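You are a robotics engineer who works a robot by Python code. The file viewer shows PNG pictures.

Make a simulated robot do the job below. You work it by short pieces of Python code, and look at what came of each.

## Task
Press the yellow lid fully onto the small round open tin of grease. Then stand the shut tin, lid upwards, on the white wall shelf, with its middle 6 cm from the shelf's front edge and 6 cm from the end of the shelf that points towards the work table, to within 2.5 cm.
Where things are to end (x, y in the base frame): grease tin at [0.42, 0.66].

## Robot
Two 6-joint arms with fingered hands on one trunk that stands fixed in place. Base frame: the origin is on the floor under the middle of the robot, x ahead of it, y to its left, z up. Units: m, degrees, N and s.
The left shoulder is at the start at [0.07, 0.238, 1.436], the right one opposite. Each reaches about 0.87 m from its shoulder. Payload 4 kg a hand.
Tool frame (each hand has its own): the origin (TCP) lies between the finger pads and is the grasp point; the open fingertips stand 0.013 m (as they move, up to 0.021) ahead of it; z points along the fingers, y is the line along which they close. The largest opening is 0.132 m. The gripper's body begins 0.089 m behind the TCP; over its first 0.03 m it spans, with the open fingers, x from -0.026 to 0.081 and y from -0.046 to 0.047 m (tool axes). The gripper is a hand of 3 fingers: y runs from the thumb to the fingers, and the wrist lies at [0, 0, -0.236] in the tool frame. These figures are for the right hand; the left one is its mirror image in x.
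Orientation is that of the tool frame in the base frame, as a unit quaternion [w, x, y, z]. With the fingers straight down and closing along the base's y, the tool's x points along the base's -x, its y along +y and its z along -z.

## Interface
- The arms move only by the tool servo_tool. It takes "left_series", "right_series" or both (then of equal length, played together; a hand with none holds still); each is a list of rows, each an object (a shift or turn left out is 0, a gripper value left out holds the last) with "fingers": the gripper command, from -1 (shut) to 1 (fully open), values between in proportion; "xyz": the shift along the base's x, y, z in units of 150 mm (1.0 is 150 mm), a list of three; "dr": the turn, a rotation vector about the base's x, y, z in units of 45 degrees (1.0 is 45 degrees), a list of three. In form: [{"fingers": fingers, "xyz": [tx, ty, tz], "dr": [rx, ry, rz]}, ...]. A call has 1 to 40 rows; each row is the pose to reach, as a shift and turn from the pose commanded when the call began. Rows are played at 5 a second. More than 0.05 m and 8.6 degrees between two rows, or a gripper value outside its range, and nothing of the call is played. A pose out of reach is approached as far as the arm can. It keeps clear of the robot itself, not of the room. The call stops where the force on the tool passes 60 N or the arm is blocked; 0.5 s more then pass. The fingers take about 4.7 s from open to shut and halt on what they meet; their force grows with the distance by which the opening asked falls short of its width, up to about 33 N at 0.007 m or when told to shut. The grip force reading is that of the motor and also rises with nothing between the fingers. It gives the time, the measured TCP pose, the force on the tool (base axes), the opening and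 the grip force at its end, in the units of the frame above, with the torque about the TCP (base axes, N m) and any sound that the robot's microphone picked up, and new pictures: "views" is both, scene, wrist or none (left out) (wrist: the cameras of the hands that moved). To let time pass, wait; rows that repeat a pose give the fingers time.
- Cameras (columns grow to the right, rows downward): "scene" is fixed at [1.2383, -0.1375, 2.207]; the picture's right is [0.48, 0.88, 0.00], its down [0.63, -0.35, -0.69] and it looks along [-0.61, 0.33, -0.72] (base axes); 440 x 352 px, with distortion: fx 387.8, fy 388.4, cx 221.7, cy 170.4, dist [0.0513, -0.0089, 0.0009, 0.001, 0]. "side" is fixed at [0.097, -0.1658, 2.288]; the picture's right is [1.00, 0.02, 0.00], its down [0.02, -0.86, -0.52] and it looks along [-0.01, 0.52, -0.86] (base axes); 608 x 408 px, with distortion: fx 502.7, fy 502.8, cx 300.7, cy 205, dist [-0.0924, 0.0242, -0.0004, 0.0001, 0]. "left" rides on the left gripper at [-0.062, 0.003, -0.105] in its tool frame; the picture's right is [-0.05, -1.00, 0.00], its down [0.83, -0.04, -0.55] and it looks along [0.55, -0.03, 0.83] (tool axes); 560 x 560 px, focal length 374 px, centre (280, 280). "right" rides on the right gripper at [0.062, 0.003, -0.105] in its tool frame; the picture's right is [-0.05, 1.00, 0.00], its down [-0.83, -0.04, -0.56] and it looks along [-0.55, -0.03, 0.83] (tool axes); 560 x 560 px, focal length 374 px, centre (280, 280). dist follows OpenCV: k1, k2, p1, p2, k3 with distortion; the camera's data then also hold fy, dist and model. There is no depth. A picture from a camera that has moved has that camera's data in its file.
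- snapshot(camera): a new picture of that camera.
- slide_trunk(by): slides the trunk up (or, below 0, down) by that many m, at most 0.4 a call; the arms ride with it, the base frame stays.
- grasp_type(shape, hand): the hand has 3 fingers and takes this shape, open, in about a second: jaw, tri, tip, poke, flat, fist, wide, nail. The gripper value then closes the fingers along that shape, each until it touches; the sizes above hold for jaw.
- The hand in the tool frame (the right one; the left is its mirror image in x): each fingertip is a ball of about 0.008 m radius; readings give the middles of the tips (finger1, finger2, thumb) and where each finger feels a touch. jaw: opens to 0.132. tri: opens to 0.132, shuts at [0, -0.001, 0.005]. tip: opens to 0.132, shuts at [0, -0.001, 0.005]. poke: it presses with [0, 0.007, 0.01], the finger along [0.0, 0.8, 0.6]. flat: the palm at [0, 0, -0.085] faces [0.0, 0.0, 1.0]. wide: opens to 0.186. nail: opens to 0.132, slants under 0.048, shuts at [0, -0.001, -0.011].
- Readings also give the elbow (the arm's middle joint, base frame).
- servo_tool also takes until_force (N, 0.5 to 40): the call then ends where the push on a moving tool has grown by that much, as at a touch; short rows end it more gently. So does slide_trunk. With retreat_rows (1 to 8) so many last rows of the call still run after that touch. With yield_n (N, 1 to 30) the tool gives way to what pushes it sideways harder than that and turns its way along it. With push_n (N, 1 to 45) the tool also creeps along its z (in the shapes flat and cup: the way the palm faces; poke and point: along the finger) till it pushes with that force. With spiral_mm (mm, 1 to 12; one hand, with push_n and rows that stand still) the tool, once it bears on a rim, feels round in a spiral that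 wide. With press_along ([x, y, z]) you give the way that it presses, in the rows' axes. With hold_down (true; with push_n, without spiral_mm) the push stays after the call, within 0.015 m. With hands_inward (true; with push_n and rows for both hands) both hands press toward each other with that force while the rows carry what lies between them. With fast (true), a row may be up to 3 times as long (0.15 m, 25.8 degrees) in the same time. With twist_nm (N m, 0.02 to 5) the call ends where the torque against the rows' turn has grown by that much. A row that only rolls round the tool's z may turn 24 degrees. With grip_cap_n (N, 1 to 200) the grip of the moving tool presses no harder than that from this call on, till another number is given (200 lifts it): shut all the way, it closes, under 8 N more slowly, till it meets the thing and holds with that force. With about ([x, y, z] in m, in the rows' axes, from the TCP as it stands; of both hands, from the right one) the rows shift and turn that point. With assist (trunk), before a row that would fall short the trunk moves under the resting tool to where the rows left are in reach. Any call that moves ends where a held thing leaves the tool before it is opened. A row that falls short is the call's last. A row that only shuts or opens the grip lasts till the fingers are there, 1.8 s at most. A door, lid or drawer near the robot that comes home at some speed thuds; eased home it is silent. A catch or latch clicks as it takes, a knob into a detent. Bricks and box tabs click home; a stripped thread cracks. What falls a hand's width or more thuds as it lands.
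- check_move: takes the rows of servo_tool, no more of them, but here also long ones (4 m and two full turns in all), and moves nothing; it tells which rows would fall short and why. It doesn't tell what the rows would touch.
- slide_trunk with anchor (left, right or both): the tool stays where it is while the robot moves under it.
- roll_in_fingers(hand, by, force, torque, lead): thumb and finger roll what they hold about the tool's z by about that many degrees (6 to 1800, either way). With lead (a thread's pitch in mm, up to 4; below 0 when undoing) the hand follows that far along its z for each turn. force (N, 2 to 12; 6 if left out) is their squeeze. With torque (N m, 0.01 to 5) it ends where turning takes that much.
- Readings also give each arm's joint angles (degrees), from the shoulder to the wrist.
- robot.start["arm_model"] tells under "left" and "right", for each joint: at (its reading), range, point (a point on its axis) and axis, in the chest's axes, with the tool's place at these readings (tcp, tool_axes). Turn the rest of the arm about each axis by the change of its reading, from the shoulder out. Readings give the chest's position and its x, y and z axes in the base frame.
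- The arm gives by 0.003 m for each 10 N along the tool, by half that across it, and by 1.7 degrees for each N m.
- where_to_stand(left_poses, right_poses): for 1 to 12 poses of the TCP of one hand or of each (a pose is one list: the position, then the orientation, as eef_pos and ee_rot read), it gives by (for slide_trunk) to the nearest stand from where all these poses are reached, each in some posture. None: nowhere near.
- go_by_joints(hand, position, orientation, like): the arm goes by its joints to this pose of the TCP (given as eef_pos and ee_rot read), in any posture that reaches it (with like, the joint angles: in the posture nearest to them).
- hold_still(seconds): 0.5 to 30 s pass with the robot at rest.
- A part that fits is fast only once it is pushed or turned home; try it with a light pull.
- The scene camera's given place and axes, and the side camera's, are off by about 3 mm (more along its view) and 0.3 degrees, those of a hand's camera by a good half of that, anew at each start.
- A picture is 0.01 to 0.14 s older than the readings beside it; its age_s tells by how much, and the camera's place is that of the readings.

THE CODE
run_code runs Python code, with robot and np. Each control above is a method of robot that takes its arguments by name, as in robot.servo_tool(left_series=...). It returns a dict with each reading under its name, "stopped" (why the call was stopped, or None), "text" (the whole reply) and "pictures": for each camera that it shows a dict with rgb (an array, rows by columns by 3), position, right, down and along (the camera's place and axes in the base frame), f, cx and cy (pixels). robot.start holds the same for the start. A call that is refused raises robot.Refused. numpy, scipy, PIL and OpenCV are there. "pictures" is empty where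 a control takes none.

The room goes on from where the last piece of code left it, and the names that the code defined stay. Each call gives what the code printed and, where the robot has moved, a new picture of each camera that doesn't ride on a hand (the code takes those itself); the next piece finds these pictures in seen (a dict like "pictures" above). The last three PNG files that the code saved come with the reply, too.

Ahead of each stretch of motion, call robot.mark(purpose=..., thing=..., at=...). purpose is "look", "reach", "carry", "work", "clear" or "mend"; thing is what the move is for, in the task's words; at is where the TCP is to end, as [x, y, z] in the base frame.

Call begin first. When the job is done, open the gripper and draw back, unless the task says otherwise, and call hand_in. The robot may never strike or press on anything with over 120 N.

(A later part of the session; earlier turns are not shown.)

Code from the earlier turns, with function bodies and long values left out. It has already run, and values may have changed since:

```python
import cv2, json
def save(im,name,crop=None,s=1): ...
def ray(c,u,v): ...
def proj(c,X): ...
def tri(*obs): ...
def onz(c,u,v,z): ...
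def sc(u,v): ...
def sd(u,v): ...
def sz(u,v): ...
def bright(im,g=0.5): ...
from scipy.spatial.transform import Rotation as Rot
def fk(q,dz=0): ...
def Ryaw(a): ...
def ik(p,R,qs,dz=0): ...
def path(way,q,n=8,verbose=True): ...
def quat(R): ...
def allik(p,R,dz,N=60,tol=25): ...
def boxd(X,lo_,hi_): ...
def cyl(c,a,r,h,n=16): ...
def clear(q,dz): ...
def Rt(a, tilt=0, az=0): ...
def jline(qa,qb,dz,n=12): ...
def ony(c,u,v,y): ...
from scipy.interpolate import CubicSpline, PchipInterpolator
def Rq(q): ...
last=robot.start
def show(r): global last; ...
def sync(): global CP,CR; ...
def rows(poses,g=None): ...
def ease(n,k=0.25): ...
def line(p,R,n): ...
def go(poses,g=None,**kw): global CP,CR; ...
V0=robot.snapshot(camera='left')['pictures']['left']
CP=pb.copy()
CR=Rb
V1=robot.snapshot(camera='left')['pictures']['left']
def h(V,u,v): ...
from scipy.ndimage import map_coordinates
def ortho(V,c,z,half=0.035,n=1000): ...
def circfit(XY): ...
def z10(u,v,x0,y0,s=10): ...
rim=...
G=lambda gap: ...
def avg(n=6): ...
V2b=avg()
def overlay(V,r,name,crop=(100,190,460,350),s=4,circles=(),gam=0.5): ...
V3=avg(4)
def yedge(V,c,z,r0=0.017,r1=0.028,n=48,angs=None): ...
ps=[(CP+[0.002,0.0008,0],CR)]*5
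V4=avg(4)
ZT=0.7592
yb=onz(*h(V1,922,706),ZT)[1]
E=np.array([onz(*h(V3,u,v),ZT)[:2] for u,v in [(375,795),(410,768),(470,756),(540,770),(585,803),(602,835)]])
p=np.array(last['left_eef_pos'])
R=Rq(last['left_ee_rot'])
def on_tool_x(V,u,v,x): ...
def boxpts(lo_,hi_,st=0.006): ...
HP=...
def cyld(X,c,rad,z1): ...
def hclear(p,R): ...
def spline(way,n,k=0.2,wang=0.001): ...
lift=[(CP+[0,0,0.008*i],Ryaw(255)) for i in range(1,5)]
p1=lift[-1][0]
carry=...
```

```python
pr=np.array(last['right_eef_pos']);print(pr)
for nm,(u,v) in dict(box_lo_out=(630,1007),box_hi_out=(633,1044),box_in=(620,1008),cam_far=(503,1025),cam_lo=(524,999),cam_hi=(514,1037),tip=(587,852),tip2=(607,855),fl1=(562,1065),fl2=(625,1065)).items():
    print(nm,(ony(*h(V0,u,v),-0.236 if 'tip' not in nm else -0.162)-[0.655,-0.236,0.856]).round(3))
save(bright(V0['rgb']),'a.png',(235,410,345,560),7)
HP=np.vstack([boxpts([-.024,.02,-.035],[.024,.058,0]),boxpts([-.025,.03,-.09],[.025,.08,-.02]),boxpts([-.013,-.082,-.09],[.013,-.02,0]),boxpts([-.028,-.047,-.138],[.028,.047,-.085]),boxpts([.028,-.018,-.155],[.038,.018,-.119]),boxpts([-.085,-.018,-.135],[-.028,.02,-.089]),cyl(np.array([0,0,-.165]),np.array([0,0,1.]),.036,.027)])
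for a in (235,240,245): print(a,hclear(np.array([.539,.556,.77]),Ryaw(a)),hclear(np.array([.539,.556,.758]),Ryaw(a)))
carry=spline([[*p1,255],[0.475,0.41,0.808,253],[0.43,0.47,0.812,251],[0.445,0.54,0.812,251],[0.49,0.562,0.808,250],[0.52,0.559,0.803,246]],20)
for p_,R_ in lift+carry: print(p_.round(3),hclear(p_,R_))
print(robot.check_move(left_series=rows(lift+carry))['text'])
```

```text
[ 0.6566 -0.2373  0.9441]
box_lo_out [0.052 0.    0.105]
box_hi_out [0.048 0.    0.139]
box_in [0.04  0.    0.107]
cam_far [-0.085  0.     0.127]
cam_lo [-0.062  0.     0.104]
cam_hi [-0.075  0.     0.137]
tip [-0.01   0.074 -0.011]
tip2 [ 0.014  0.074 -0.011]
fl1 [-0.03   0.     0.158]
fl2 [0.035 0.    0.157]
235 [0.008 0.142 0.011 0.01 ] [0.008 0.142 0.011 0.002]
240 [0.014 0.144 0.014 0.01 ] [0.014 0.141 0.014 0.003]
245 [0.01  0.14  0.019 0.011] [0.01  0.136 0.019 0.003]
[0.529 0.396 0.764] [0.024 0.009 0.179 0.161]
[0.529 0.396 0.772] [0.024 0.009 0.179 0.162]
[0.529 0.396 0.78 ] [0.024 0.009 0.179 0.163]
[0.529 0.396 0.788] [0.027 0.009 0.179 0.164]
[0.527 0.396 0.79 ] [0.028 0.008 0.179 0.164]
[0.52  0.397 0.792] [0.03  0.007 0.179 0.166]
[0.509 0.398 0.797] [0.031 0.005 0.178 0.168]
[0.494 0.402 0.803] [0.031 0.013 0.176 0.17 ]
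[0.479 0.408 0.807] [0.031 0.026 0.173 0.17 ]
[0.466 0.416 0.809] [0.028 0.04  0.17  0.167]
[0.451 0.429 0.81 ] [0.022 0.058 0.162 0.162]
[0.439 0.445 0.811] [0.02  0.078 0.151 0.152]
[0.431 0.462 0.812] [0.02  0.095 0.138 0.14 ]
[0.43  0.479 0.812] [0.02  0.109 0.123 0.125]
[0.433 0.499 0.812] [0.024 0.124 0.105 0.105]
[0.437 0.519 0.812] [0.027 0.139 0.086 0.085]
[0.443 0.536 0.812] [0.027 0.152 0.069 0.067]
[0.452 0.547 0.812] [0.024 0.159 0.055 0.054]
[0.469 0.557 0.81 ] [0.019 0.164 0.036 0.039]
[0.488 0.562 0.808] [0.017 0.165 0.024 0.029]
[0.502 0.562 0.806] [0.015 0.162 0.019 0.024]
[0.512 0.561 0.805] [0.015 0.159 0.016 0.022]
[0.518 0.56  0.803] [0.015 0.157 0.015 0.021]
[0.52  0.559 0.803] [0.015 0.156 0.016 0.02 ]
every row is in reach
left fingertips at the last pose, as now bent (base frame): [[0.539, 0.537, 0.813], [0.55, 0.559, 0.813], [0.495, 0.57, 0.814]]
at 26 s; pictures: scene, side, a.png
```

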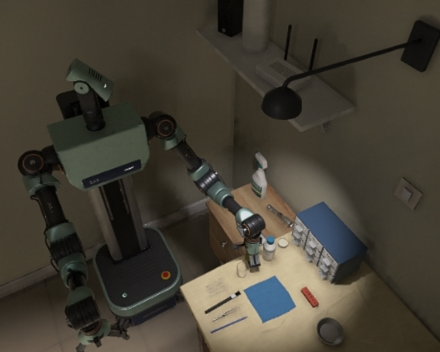

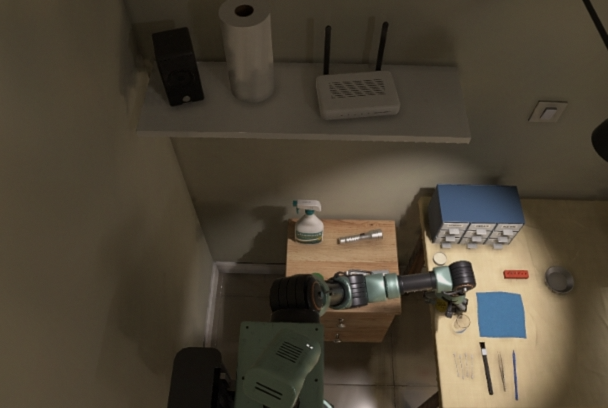

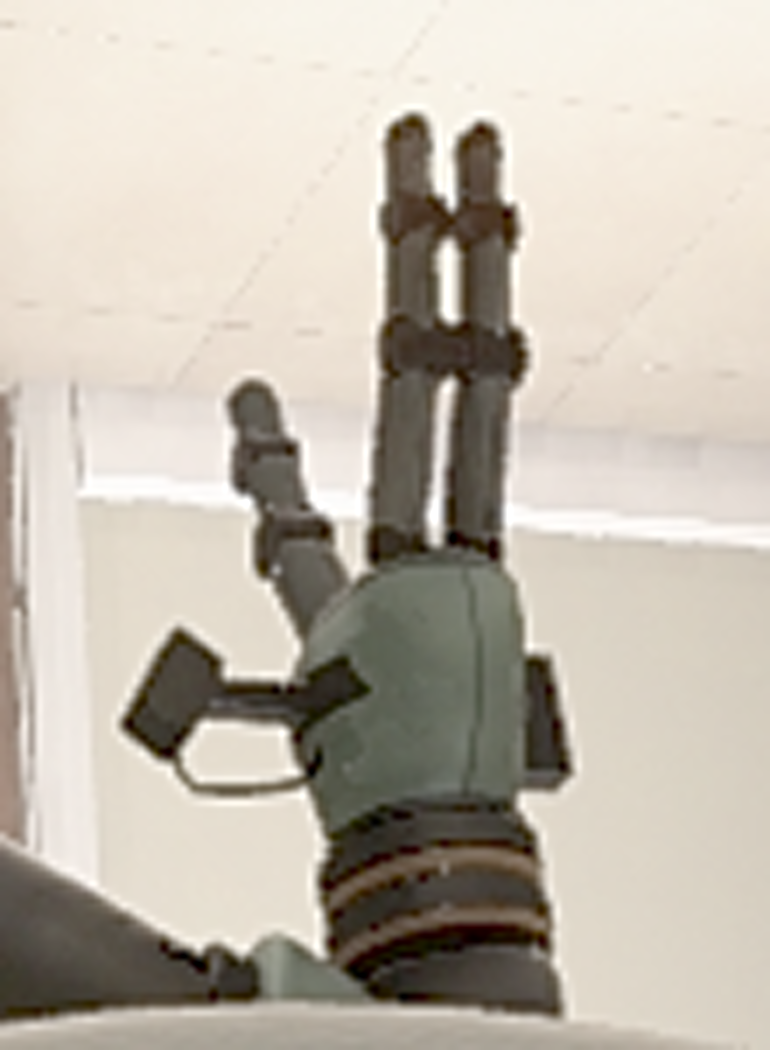

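```python
robot.mark(purpose='carry',thing='yellow lid',at=[0.539,0.556,0.77])
lift=[(CP+[0,0,0.008*i],CR) for i in range(1,6)]
r=go(lift,-1)
V5=avg(2)
overlay(V5,last,'a.png',crop=(120,170,440,370),s=4)
```

```text
time_s: 27.6
left_eef_pos: [0.5292, 0.3963, 0.7954]
left_ee_rot: [0.002, 0.793, 0.61, -0.001]
left_wrist_force: [-0.2, 0.5, 1.0]
left_wrist_torque: [0.02, -0.02, -0.04]
left_finger_gap: 0.037
left_grip_force: 4.6
left_shape: nail
left_fingertips: [[-0.0119, 0.0268, -0.0108], [0.0117, 0.0265, -0.0114], [0.0001, -0.0279, -0.0116]]
left_touch: [[-0.007, 0.0219, -0.0033], [0.0064, 0.0219, -0.0026], [0.002, -0.0216, -0.0036]]
left_joint angles: [24.3, 24.0, 0.0, 82.6, -157.0, 107.3, 162.0]
left_elbow: [0.2192, 0.3694, 0.966]
left joints allow a turn about the tool's z of: [330.0, -10.0]
trunk travel left (down, up): [-0.666, 0.274]
chest position: [0.0041, 0.0002, 1.2203]
stopped None
at 28 s; pictures: scene, side, a.png
```

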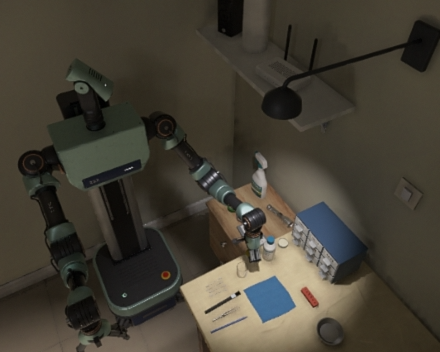

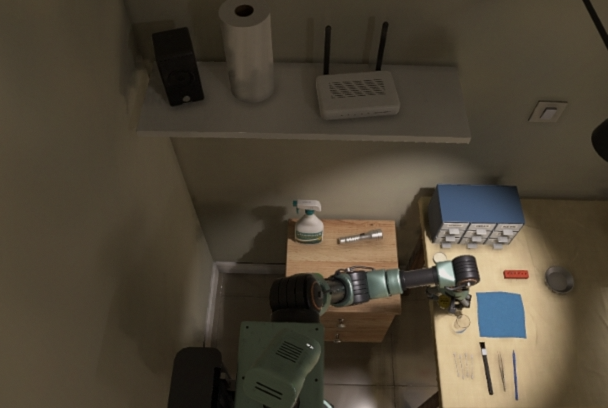

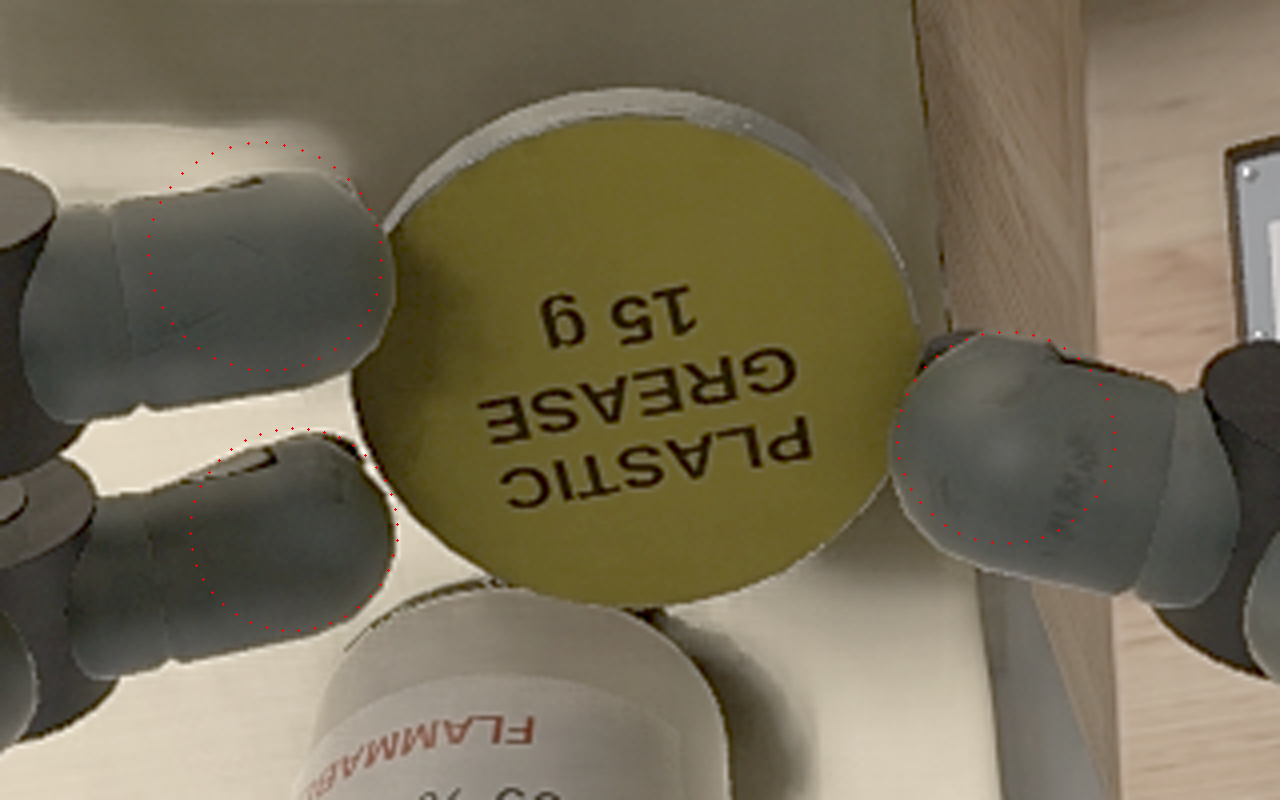

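```python
carry=spline([[*CP,255],[0.475,0.41,0.811,253],[0.43,0.47,0.814,251],[0.445,0.54,0.814,251],[0.49,0.562,0.814,250],[0.52,0.5595,0.813,246],[0.538,0.556,0.810,241]],24)
print(np.array([hclear(*x) for x in carry]).min(0))
c=robot.check_move(left_series=rows(carry));print(c['text'])
if 'every row is in reach' in c['text']:
    r=go(carry,-1)
    V6=avg(3)
    overlay(V6,last,'a.png',crop=(120,120,440,370),s=4,circles=[([0.539,0.5555,0.775],0.0217)])
    save(bright(V6['rgb'],0.7),'b.png',None,2)
```

```text
[0.014 0.008 0.016 0.021]
every row is in reach
left fingertips at the last pose, as now bent (base frame): [[0.555, 0.533, 0.82], [0.568, 0.553, 0.82], [0.514, 0.57, 0.821]]
time_s: 32.7
left_eef_pos: [0.538, 0.5572, 0.8084]
left_ee_rot: [-0.003, 0.862, 0.506, 0.001]
left_wrist_force: [-0.3, 0.3, 1.9]
left_wrist_torque: [0.04, 0.01, 0.0]
left_finger_gap: 0.0368
left_grip_force: 4.9
left_shape: nail
left_fingertips: [[-0.0119, 0.0268, -0.0108], [0.0117, 0.0265, -0.0114], [0.0001, -0.0279, -0.0116]]
left_touch: [[-0.0071, 0.0222, -0.003], [0.0072, 0.0217, -0.0038], [0.004, -0.0221, -0.0038]]
left_joint angles: [35.6, 37.6, 0.0, 56.9, -150.4, 97.6, 131.2]
left_elbow: [0.2425, 0.4343, 1.0327]
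left joints allow a turn about the tool's z of: [300.0, -40.0]
trunk travel left (down, up): [-0.666, 0.274]
chest position: [0.004, 0.0012, 1.2197]
stopped None
at 33 s; pictures: scene, side, a.png, b.png
```

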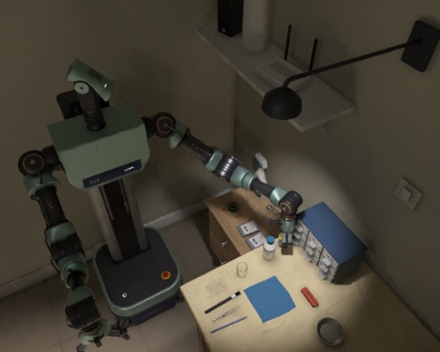

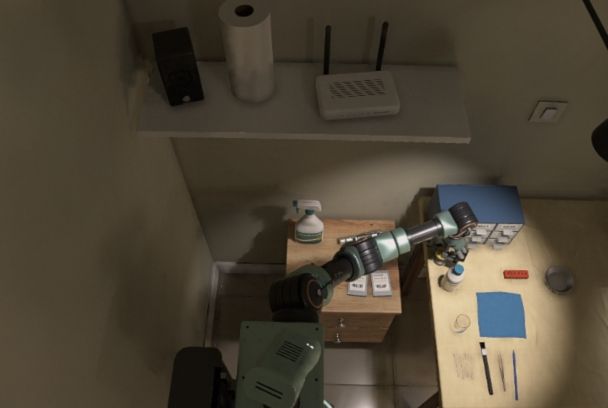

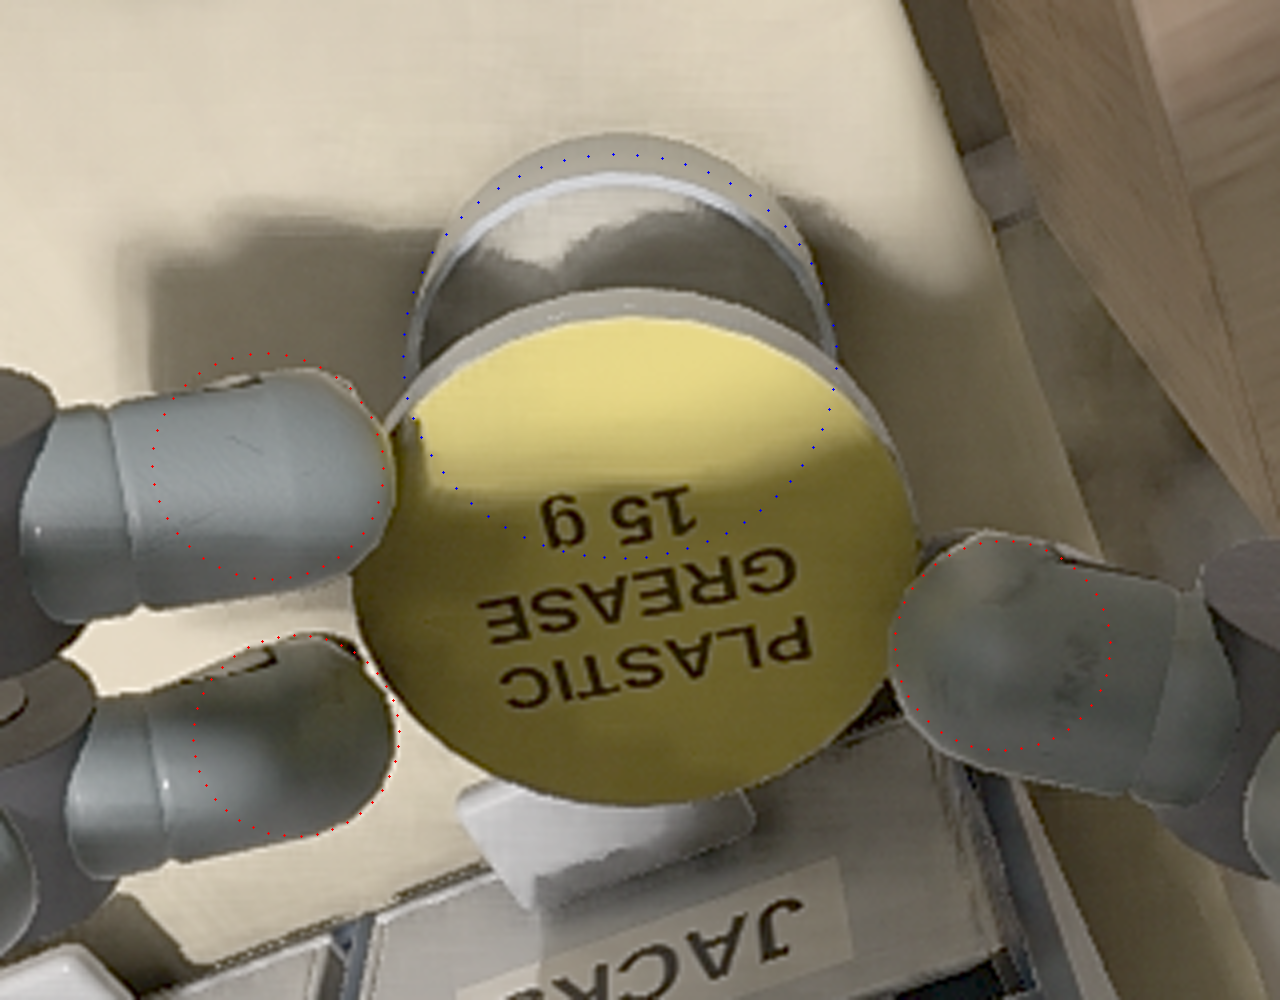

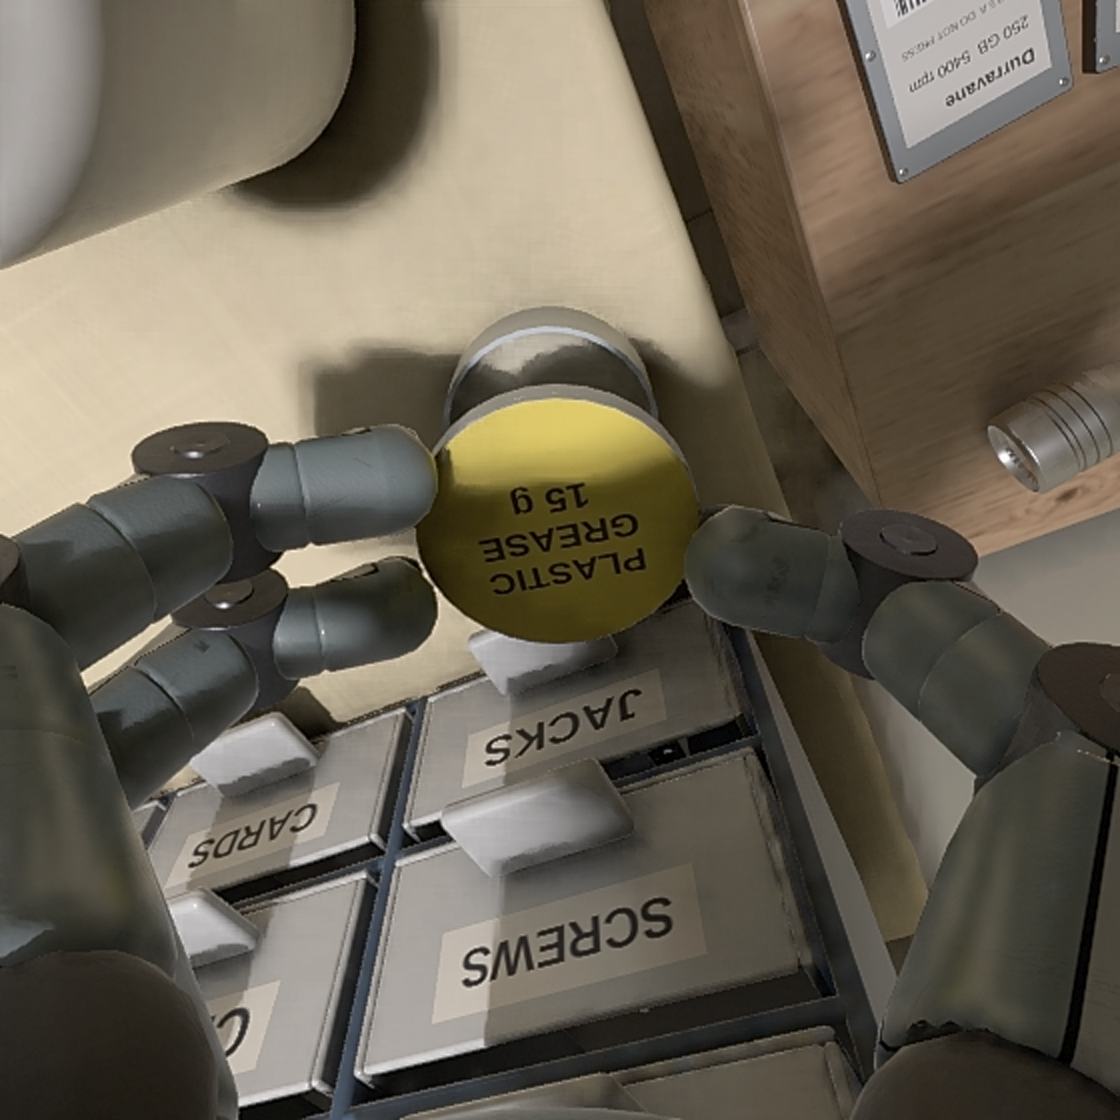

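```python
# camera in the tool frame
al=np.array([0.555,-0.028,0.8315]);rg=np.array([-0.051,-0.9987,0.0]);al/=np.linalg.norm(al);rg-=al*(rg@al);rg/=np.linalg.norm(rg);dn=np.cross(al,rg)
def toolcam(V):
    T=dict(V);T.update(position=np.array([-0.062,0.003,-0.105]),right=rg,down=dn,along=al);return T
def toolpose(V):
    R=np.c_[V['right'],V['down'],V['along']]@np.c_[rg,dn,al].T;return V['position']-R@np.array([-0.062,0.003,-0.105]),R
print(dn,toolpose(V6)[0],toolpose(V5)[0],toolpose(V4)[0],toolpose(V3)[0]);print(toolpose(V6)[1])
def gedge(V,c,z,r0,r1,angs,sign):
    g=V['rgb'].astype(float)[...,2];out=[]
    for t in np.radians(angs):
        rr=np.linspace(r0,r1,81);Pw=np.c_[c[0]+rr*np.cos(t),c[1]+rr*np.sin(t),np.full(81,z)]
        uv=proj(V,Pw);b=map_coordinates(g,[uv[:,1],uv[:,0]],order=3);d=sign*np.gradient(b);out.append(uv[np.argmax(d)])
    return np.array(out)
T6=toolcam(V6)
for zt in (-0.005,-0.0065,-0.008):
    E=yedge(T6,(0,0),zt,angs=list(range(135,255,8))+list(range(-65,50,8)));c,r_,res=circfit(E);print('lid',zt,c.round(4),round(r_,4),res.std().round(5))
rim6=[z10(u,v,120,120,4) for u,v in [(407,355),(418,305),(450,255),(500,207),(555,181),(615,172),(680,181),(735,204),(785,245),(818,295),(835,350)]]
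rim1=[z10(u,v,363,275) for u,v in rim]
for z in (0.772,0.774,0.776,0.778):
    c1,r1_,_=circfit(np.array([onz(V1,u,v,z)[:2] for u,v in rim1]))
    c6,r6,res=circfit(np.array([onz(V6,u,v,z)[:2] for u,v in rim6]));print(z,c1.round(4),round(r1_,4),c6.round(4),round(r6,4),res.std().round(5))
save(bright(V6['rgb'],0.7),'a.png',(210,140,340,230),10)
save(bright(V2b['rgb'],0.7),'b.png',(280,385,360,465),10)
save(bright(V3['rgb'],0.7),'c.png',(290,480,370,560),10)
```

```text
[ 0.83033443 -0.04240218 -0.55564988] [0.53770355 0.55720043 0.80985978] [0.5291447  0.3972216  0.79638926] [0.52954594 0.39666214 0.7572567 ] [0.52695034 0.39506863 0.75856707]
[[ 0.48601776  0.87393352 -0.0019786 ]
 [ 0.87397973 -0.48593299  0.00719892]
 [ 0.00539282 -0.0052646  -0.99990831]]
lid -0.005 [-0.0002  0.0002] 0.0221 0.00033
lid -0.0065 [-0.0012  0.0004] 0.0218 0.00018
lid -0.008 [-0.0021  0.0004] 0.0215 0.00021
0.772 [0.5403 0.5586] 0.022 [0.5402 0.5583] 0.0221 9e-05
0.774 [0.5394 0.5565] 0.0218 [0.5398 0.5575] 0.0218 9e-05
0.776 [0.5385 0.5545] 0.0216 [0.5394 0.5567] 0.0215 9e-05
0.778 [0.5376 0.5525] 0.0214 [0.5389 0.5559] 0.0211 9e-05
at 33 s; pictures: a.png, b.png, c.png
```

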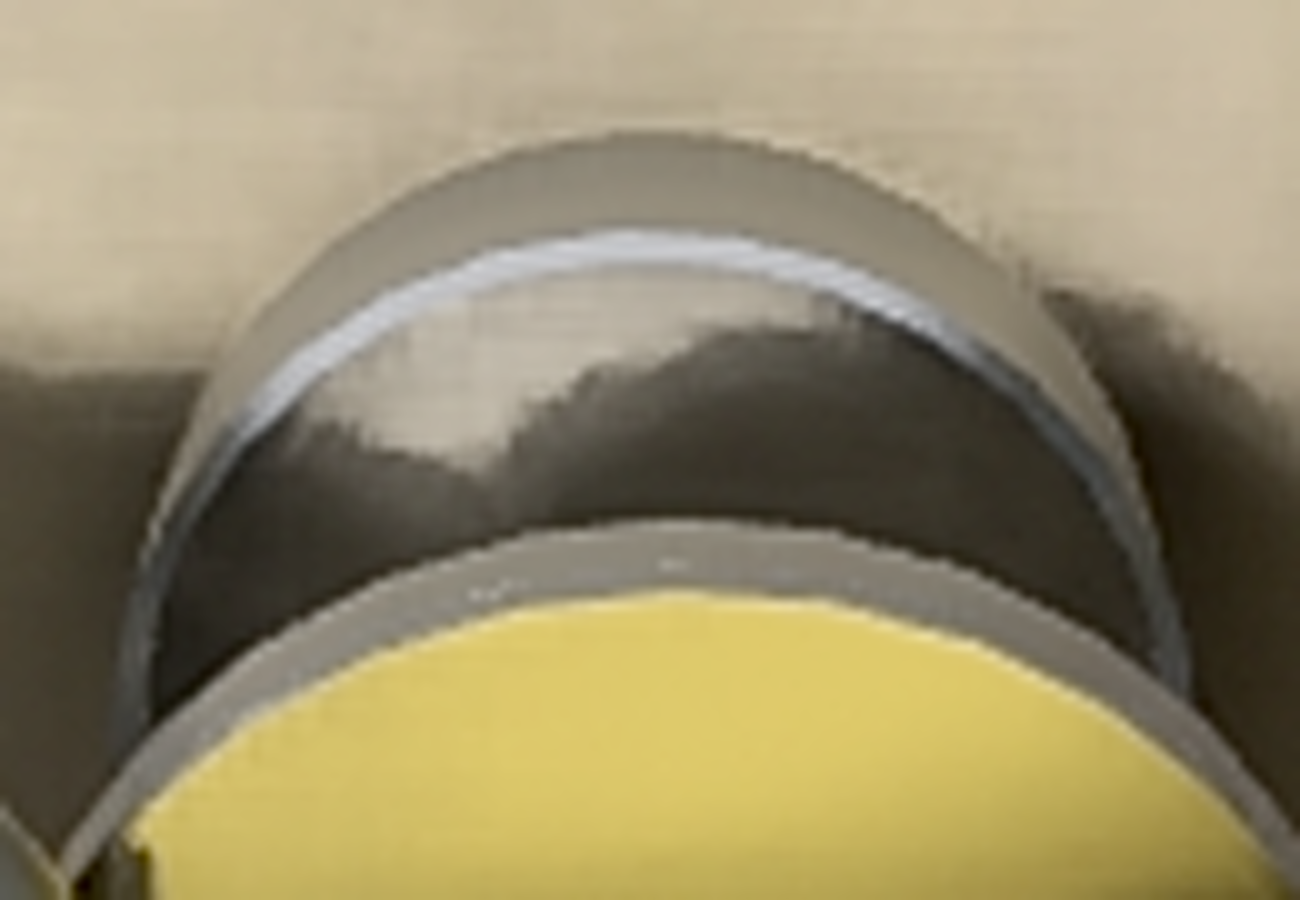

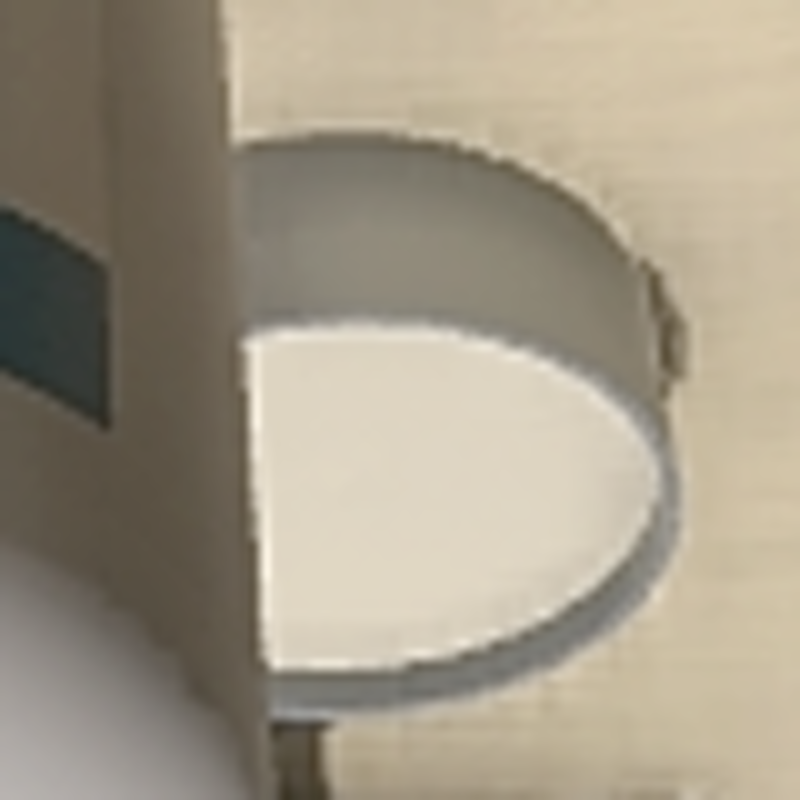

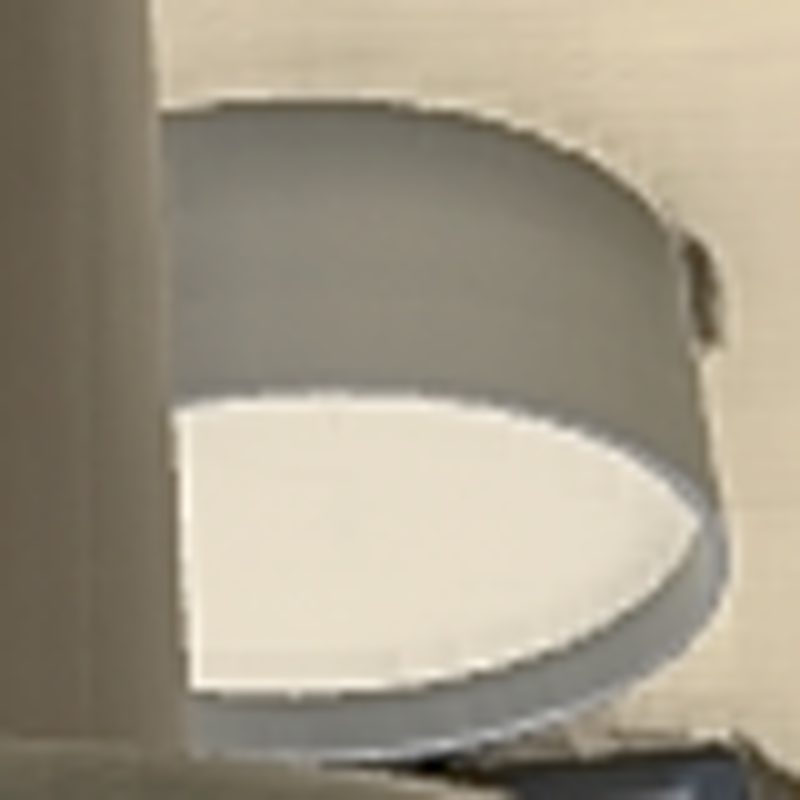

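```python
def normtxt(V,c,z):
    o=ortho(V,c,z,0.016,320).astype(np.float32)[...,0]
    o=o/cv2.GaussianBlur(cv2.dilate(o,np.ones((25,25))),(0,0),15);return cv2.GaussianBlur(o,(0,0),4)
def shift(Va,Vb,c,z):
    a=normtxt(Va,c,z);b=normtxt(Vb,c,z);W=np.eye(2,3,dtype=np.float32)
    m=cv2.matchTemplate(cv2.copyMakeBorder(b,40,40,40,40,cv2.BORDER_REPLICATE),a,cv2.TM_CCOEFF_NORMED);_,_,_,l=cv2.minMaxLoc(m);W[:,2]=np.array(l)-40
    cc,W=cv2.findTransformECC(a,b,W,cv2.MOTION_AFFINE,(3,200,1e-6))
    d=W@[160,160,1]-160;return round(cc,3),(d*[0.1,-0.1]).round(2),W[:,:2].ravel().round(3)
for z in (0.760,0.762,0.764):
    print(z,'1-2',shift(V1,V2b,(0.5298,0.3965),z),'2-3',shift(V2b,V3,(0.5298,0.3965),z),'3-4',shift(V3,V4,(0.5298,0.3965),z))
print('4-6',shift(toolcam(V4),toolcam(V5),(0,0),-0.005))
rim2=[z10(u,v,280,385) for u,v in [(250,320),(360,308),(480,322),(580,362),(650,420),(684,510),(650,610),(560,676),(440,713),(330,724)]]
rim3=[z10(u,v,290,480) for u,v in [(180,395),(340,382),(500,398),(620,438),(700,495),(730,570),(690,660),(590,722),(450,757),(250,762)]]
for z in (0.771,0.772,0.773,0.774,0.775):
    print(z,[ (lambda c:(c[0].round(4),round(float(c[1]),4)))(circfit(np.array([onz(V,u,v,z)[:2] for u,v in rr]))) for V,rr in ((V1,rim1),(V2b,rim2),(V3,rim3),(V6,rim6))])
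```

```text
0.76 1-2 (0.985, array([-0.18,  0.29]), array([ 0.997,  0.002, -0.001,  0.997], dtype=float32)) 2-3 (0.989, array([-0.71,  0.9 ]), array([ 1.012, -0.002, -0.002,  1.011], dtype=float32)) 3-4 (0.97, array([ 0.63, -0.34]), array([ 0.985, -0.008,  0.003,  0.986], dtype=float32))
0.762 1-2 (0.992, array([0.41, 0.07]), array([ 0.993,  0.002, -0.001,  0.993], dtype=float32)) 2-3 (0.988, array([-0.83,  0.46]), array([ 1.004, -0.001, -0.002,  1.004], dtype=float32)) 3-4 (0.967, array([ 0.68, -0.35]), array([ 0.985, -0.006,  0.003,  0.986], dtype=float32))
0.764 1-2 (0.989, array([ 0.98, -0.16]), array([ 0.989,  0.002, -0.   ,  0.988], dtype=float32)) 2-3 (0.988, array([-0.95,  0.01]), array([ 0.998, -0.001, -0.002,  0.997], dtype=float32)) 3-4 (0.959, array([ 0.73, -0.35]), array([ 0.984, -0.007,  0.002,  0.985], dtype=float32))
4-6 (0.974, array([-0.12, -0.04]), array([ 0.994, -0.006,  0.001,  0.992], dtype=float32))
0.771 [(array([0.5407, 0.5596]), 0.0221), (array([0.5408, 0.5609]), 0.0231), (array([0.5399, 0.5656]), 0.0232), (array([0.5404, 0.5587]), 0.0222)]
0.772 [(array([0.5403, 0.5586]), 0.022), (array([0.5406, 0.5594]), 0.0229), (array([0.5396, 0.5631]), 0.0229), (array([0.5402, 0.5583]), 0.0221)]
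0.773 [(array([0.5399, 0.5576]), 0.0219), (array([0.5405, 0.5579]), 0.0228), (array([0.5393, 0.5606]), 0.0227), (array([0.54  , 0.5579]), 0.0219)]
0.774 [(array([0.5394, 0.5565]), 0.0218), (array([0.5403, 0.5564]), 0.0226), (array([0.5391, 0.5581]), 0.0224), (array([0.5398, 0.5575]), 0.0218)]
0.775 [(array([0.539 , 0.5555]), 0.0217), (array([0.5401, 0.5549]), 0.0225), (array([0.5388, 0.5556]), 0.0222), (array([0.5396, 0.5571]), 0.0216)]
at 33 s; pictures: none, as the robot has not moved
```

```python
RT=Rot.from_rotvec([-0.004,0,0]).as_matrix()@Ryaw(241)
r=go(line([0.5401,0.5568,0.7785],RT,7),-1)
V7=avg(3);T7=toolcam(V7);print(toolpose(V7))
save(bright(V7['rgb'],0.55),'a.png',(190,170,370,290),8)
save(bright(V7['rgb'],0.7),'b.png',None,2)
```

```text
time_s: 34.5
left_eef_pos: [0.5409, 0.5587, 0.7766]
left_ee_rot: [0.0, 0.862, 0.507, 0.002]
left_wrist_force: [0.8, -0.9, 0.0]
left_wrist_torque: [0.0, 0.0, -0.02]
left_finger_gap: 0.0368
left_grip_force: 4.9
left_shape: nail
left_fingertips: [[-0.0119, 0.0268, -0.0108], [0.0117, 0.0265, -0.0114], [0.0001, -0.0279, -0.0116]]
left_touch: [[-0.007, 0.022, -0.0032], [0.0071, 0.0223, -0.0033], [0.0041, -0.0224, -0.0044]]
left_joint angles: [36.5, 35.9, 0.0, 50.4, -151.9, 92.1, 128.9]
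left_elbow: [0.2492, 0.4254, 1.0276]
left joints allow a turn about the tool's z of: [300.0, -40.0]
trunk travel left (down, up): [-0.666, 0.274]
chest position: [0.0037, 0.0012, 1.2197]
stopped None
(array([0.54153516, 0.55729215, 0.77798041]), array([[ 0.48575078,  0.87404845,  0.00229288],
       [ 0.87411542, -0.48584171,  0.00037592],
       [ 0.00136685,  0.00184913, -0.99998847]]))
at 34 s; pictures: scene, side, a.png, b.png
```

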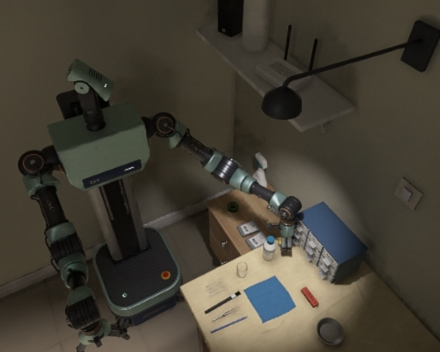

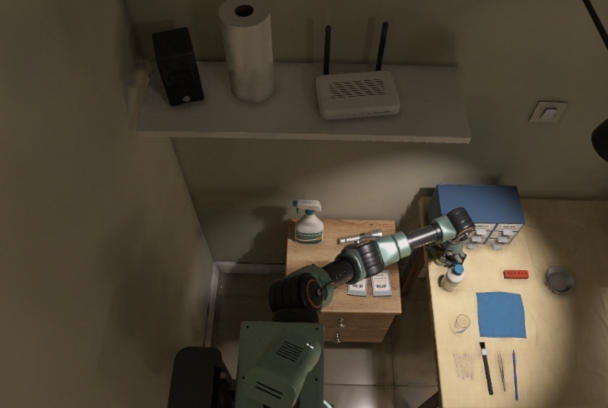

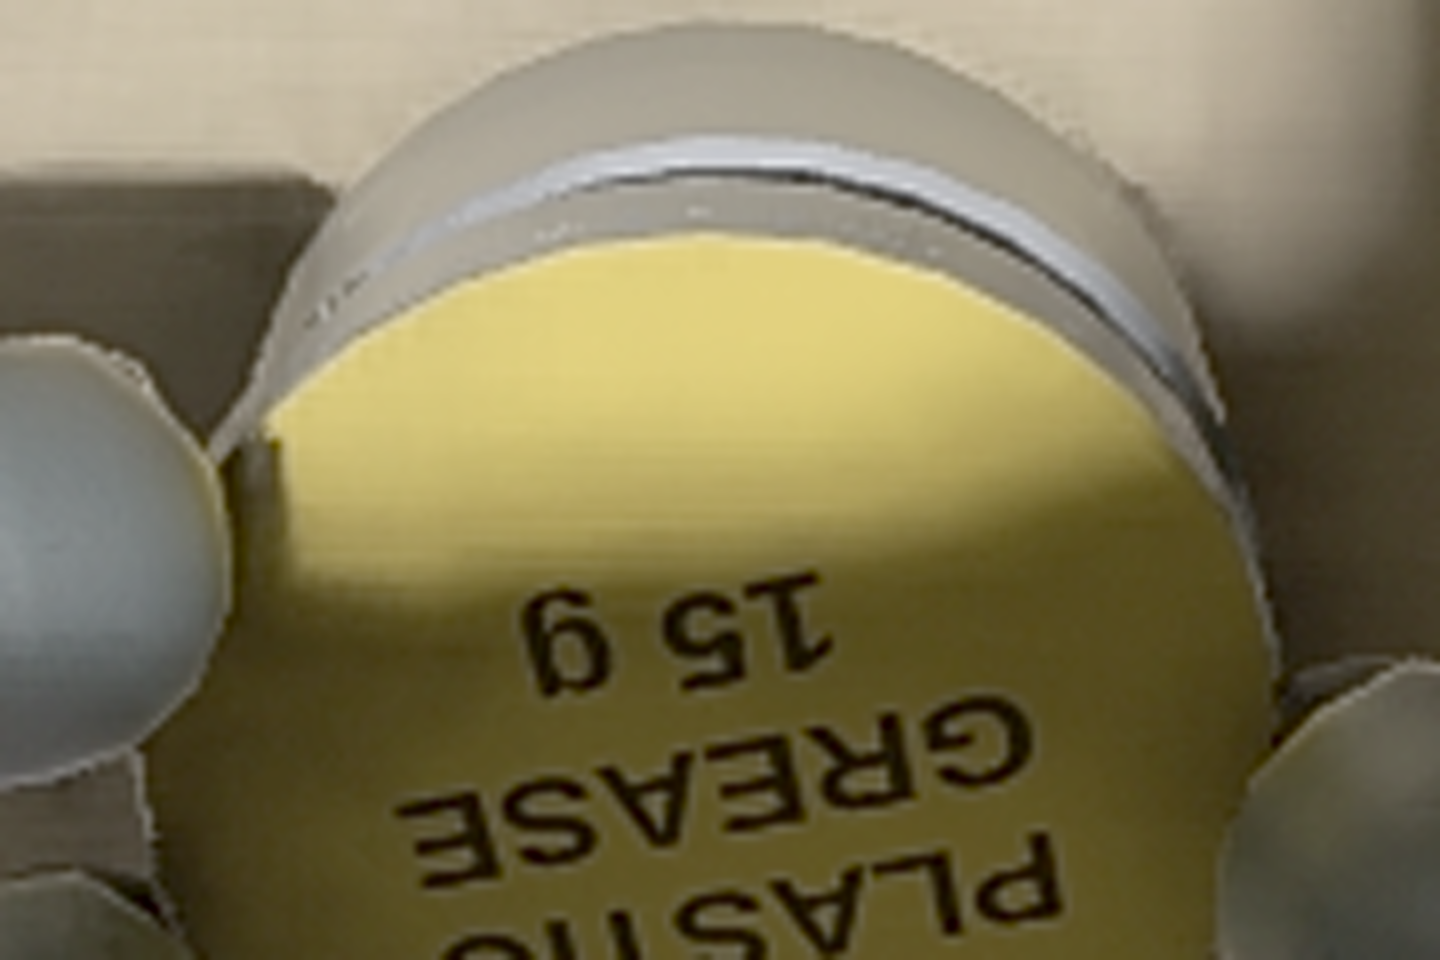

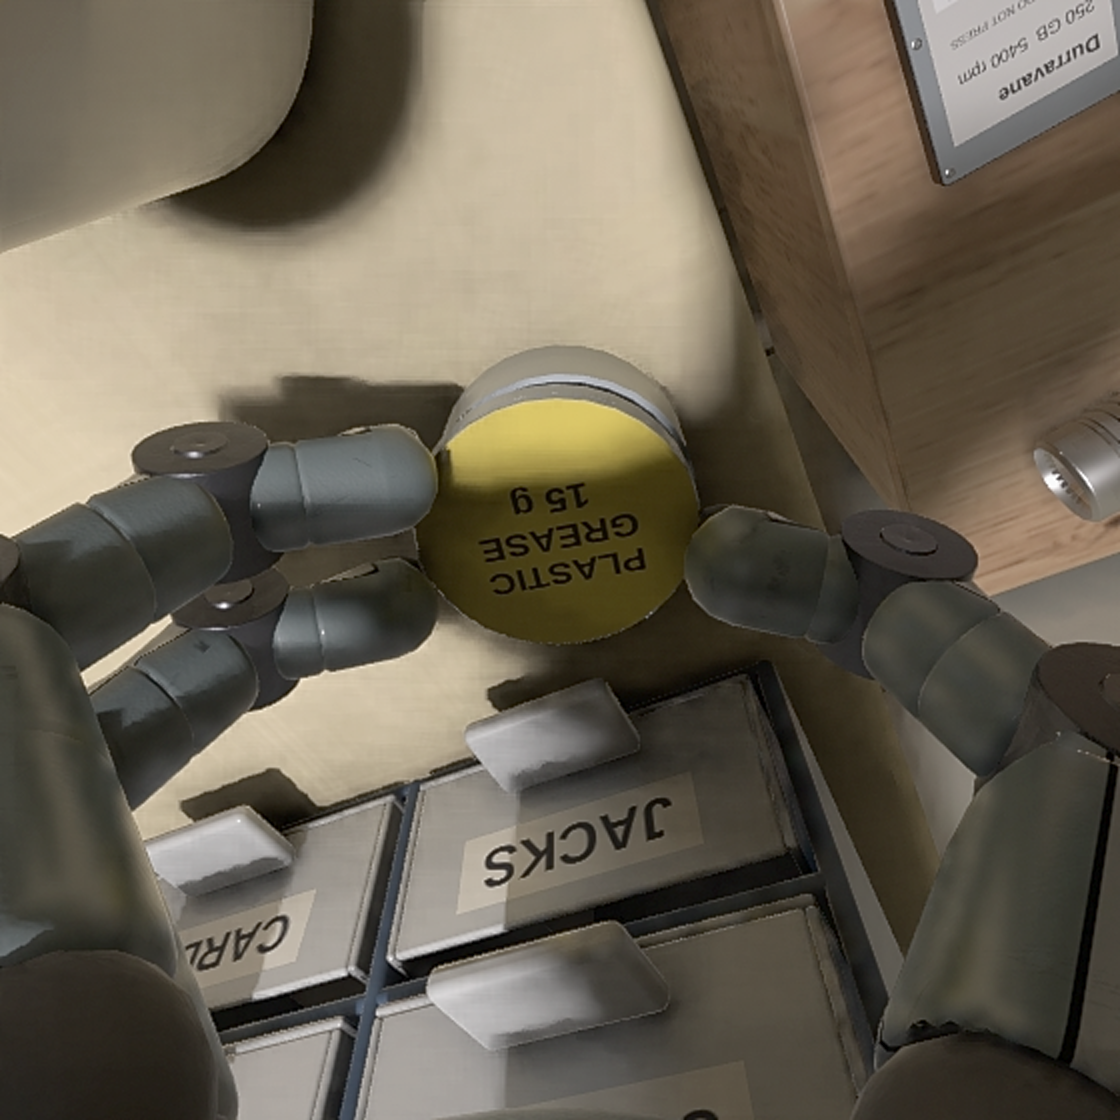

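```python
rim7=[z10(u,v,190,170,8) for u,v in [(400,245),(470,200),(550,164),(640,140),(730,131),(820,138),(910,163),(1000,203),(1080,256),(1140,312),(1190,375),(1225,440)]]
base7=[z10(u,v,190,170,8) for u,v in [(335,203),(400,140),(480,86),(570,47),(660,24),(740,19),(830,28),(920,54),(1010,98),(1090,160),(1150,230)]]
lidb=[z10(u,v,210,140,10) for u,v in [(100,795),(200,705),(300,632),(400,577),(500,540),(600,521),(690,518),(800,531),(900,560),(1000,603),(1100,660),(1200,730),(1280,830)]]
for z in (0.002,0.003,0.004,0.005,0.006):
    c,r_,res=circfit(np.array([onz(T7,u,v,z)[:2] for u,v in rim7]));print('rim',z,c.round(4),round(r_,4),res.std().round(5))
for z in (0.014,0.016,0.018):
    c,r_,res=circfit(np.array([onz(T7,u,v,z)[:2] for u,v in base7]));print('base',z,c.round(4),round(r_,4),res.std().round(5))
uv=gedge(T6,(0,0),0.0,0.0215,0.026,range(135,230,5),-1)
for z in (-0.001,0.0,0.001,0.002):
    c,r_,res=circfit(np.array([onz(T6,u,v,z)[:2] for u,v in uv]));print('lid bottom',z,c.round(4),round(r_,4),res.std().round(5))
for z in (0.034,0.035,0.036,0.037):
    c,r_,res=circfit(np.array([onz(T6,u,v,z)[:2] for u,v in rim6]));print('rim6',z,c.round(4),round(r_,4),res.std().round(5))
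for zt in (-0.004,-0.005,-0.006):
    E=yedge(toolcam(V5),(0,0),zt,angs=list(range(135,255,8))+list(range(-65,20,8)));c,r_,res=circfit(E);print('lid',zt,c.round(4),round(r_,4),res.std().round(5))
```

```text
rim 0.002 [-0.0029 -0.0004] 0.021 9e-05
rim 0.003 [-0.0023 -0.0004] 0.0212 9e-05
rim 0.004 [-0.0018 -0.0004] 0.0213 9e-05
rim 0.005 [-0.0012 -0.0005] 0.0215 9e-05
rim 0.006 [-0.0006 -0.0005] 0.0217 9e-05
base 0.014 [-0.0027 -0.0004] 0.0215 4e-05
base 0.016 [-0.0017 -0.0005] 0.0219 4e-05
base 0.018 [-0.0007 -0.0005] 0.0223 4e-05
lid bottom -0.001 [-0.0012  0.0005] 0.0222 5e-05
lid bottom 0.0 [-0.0006  0.0005] 0.0224 5e-05
lid bottom 0.001 [0.     0.0005] 0.0226 5e-05
lid bottom 0.002 [0.0006 0.0004] 0.0228 5e-05
rim6 0.034 [0.0003 0.0019] 0.0215 9e-05
rim6 0.035 [0.0007 0.0019] 0.0216 9e-05
rim6 0.036 [0.0012 0.0019] 0.0218 9e-05
rim6 0.037 [0.0016 0.0019] 0.022 9e-05
lid -0.004 [0.0004 0.0004] 0.0225 0.00028
lid -0.005 [-0.0002  0.0006] 0.0223 0.00025
lid -0.006 [-0.0009  0.0006] 0.022 0.00026
at 34 s; pictures: none, as the robot has not moved
```

```python
ps=[(np.array([0.5388,0.5565,z]),RT) for z in [0.7778,0.777,0.776,0.775,0.774,0.773,0.772,0.771,0.770,0.769,0.768,0.767,0.766]]
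r=go(ps,-1,until_force=4)
V8=avg(3);T8=toolcam(V8);print(toolpose(V8)[0])
save(bright(V8['rgb'],0.55),'a.png',(190,170,370,330),7)
print(shift(T7,T8,(0,0),-0.005))
```

```text
time_s: 36.8
left_eef_pos: [0.5405, 0.5572, 0.7723]
left_ee_rot: [-0.001, 0.862, 0.507, 0.001]
left_wrist_force: [0.0, 0.7, 1.3]
left_wrist_torque: [0.0, -0.01, 0.01]
left_finger_gap: 0.0374
left_grip_force: 5.4
left_shape: nail
left_fingertips: [[-0.0119, 0.0268, -0.0108], [0.0117, 0.0265, -0.0114], [0.0001, -0.0279, -0.0116]]
left_touch: [[-0.0077, 0.0222, -0.0035], [0.0061, 0.0223, -0.0029], [0.004, -0.0218, -0.0043]]
left_joint angles: [36.3, 35.7, 0.0, 50.0, -152.0, 91.5, 128.9]
left_elbow: [0.2463, 0.4268, 1.0298]
left joints allow a turn about the tool's z of: [300.0, -40.0]
trunk travel left (down, up): [-0.666, 0.274]
chest position: [0.0035, 0.0009, 1.2197]
stopped in row 9 (left hand): the force on the tool changed by as much as was asked; the commanded pose now lies on the row's line, as far along as the tool got
stopped stopped in row 9 (left hand): the force on the tool changed by as much as was asked; the commanded pose now lies on the row's line, as far along as the tool got
[0.54031001 0.5571294  0.77226875]
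(0.98, array([-0.02,  0.06]), array([1.003, 0.006, 0.003, 1.004], dtype=float32))
at 37 s; pictures: scene, side, a.png
```

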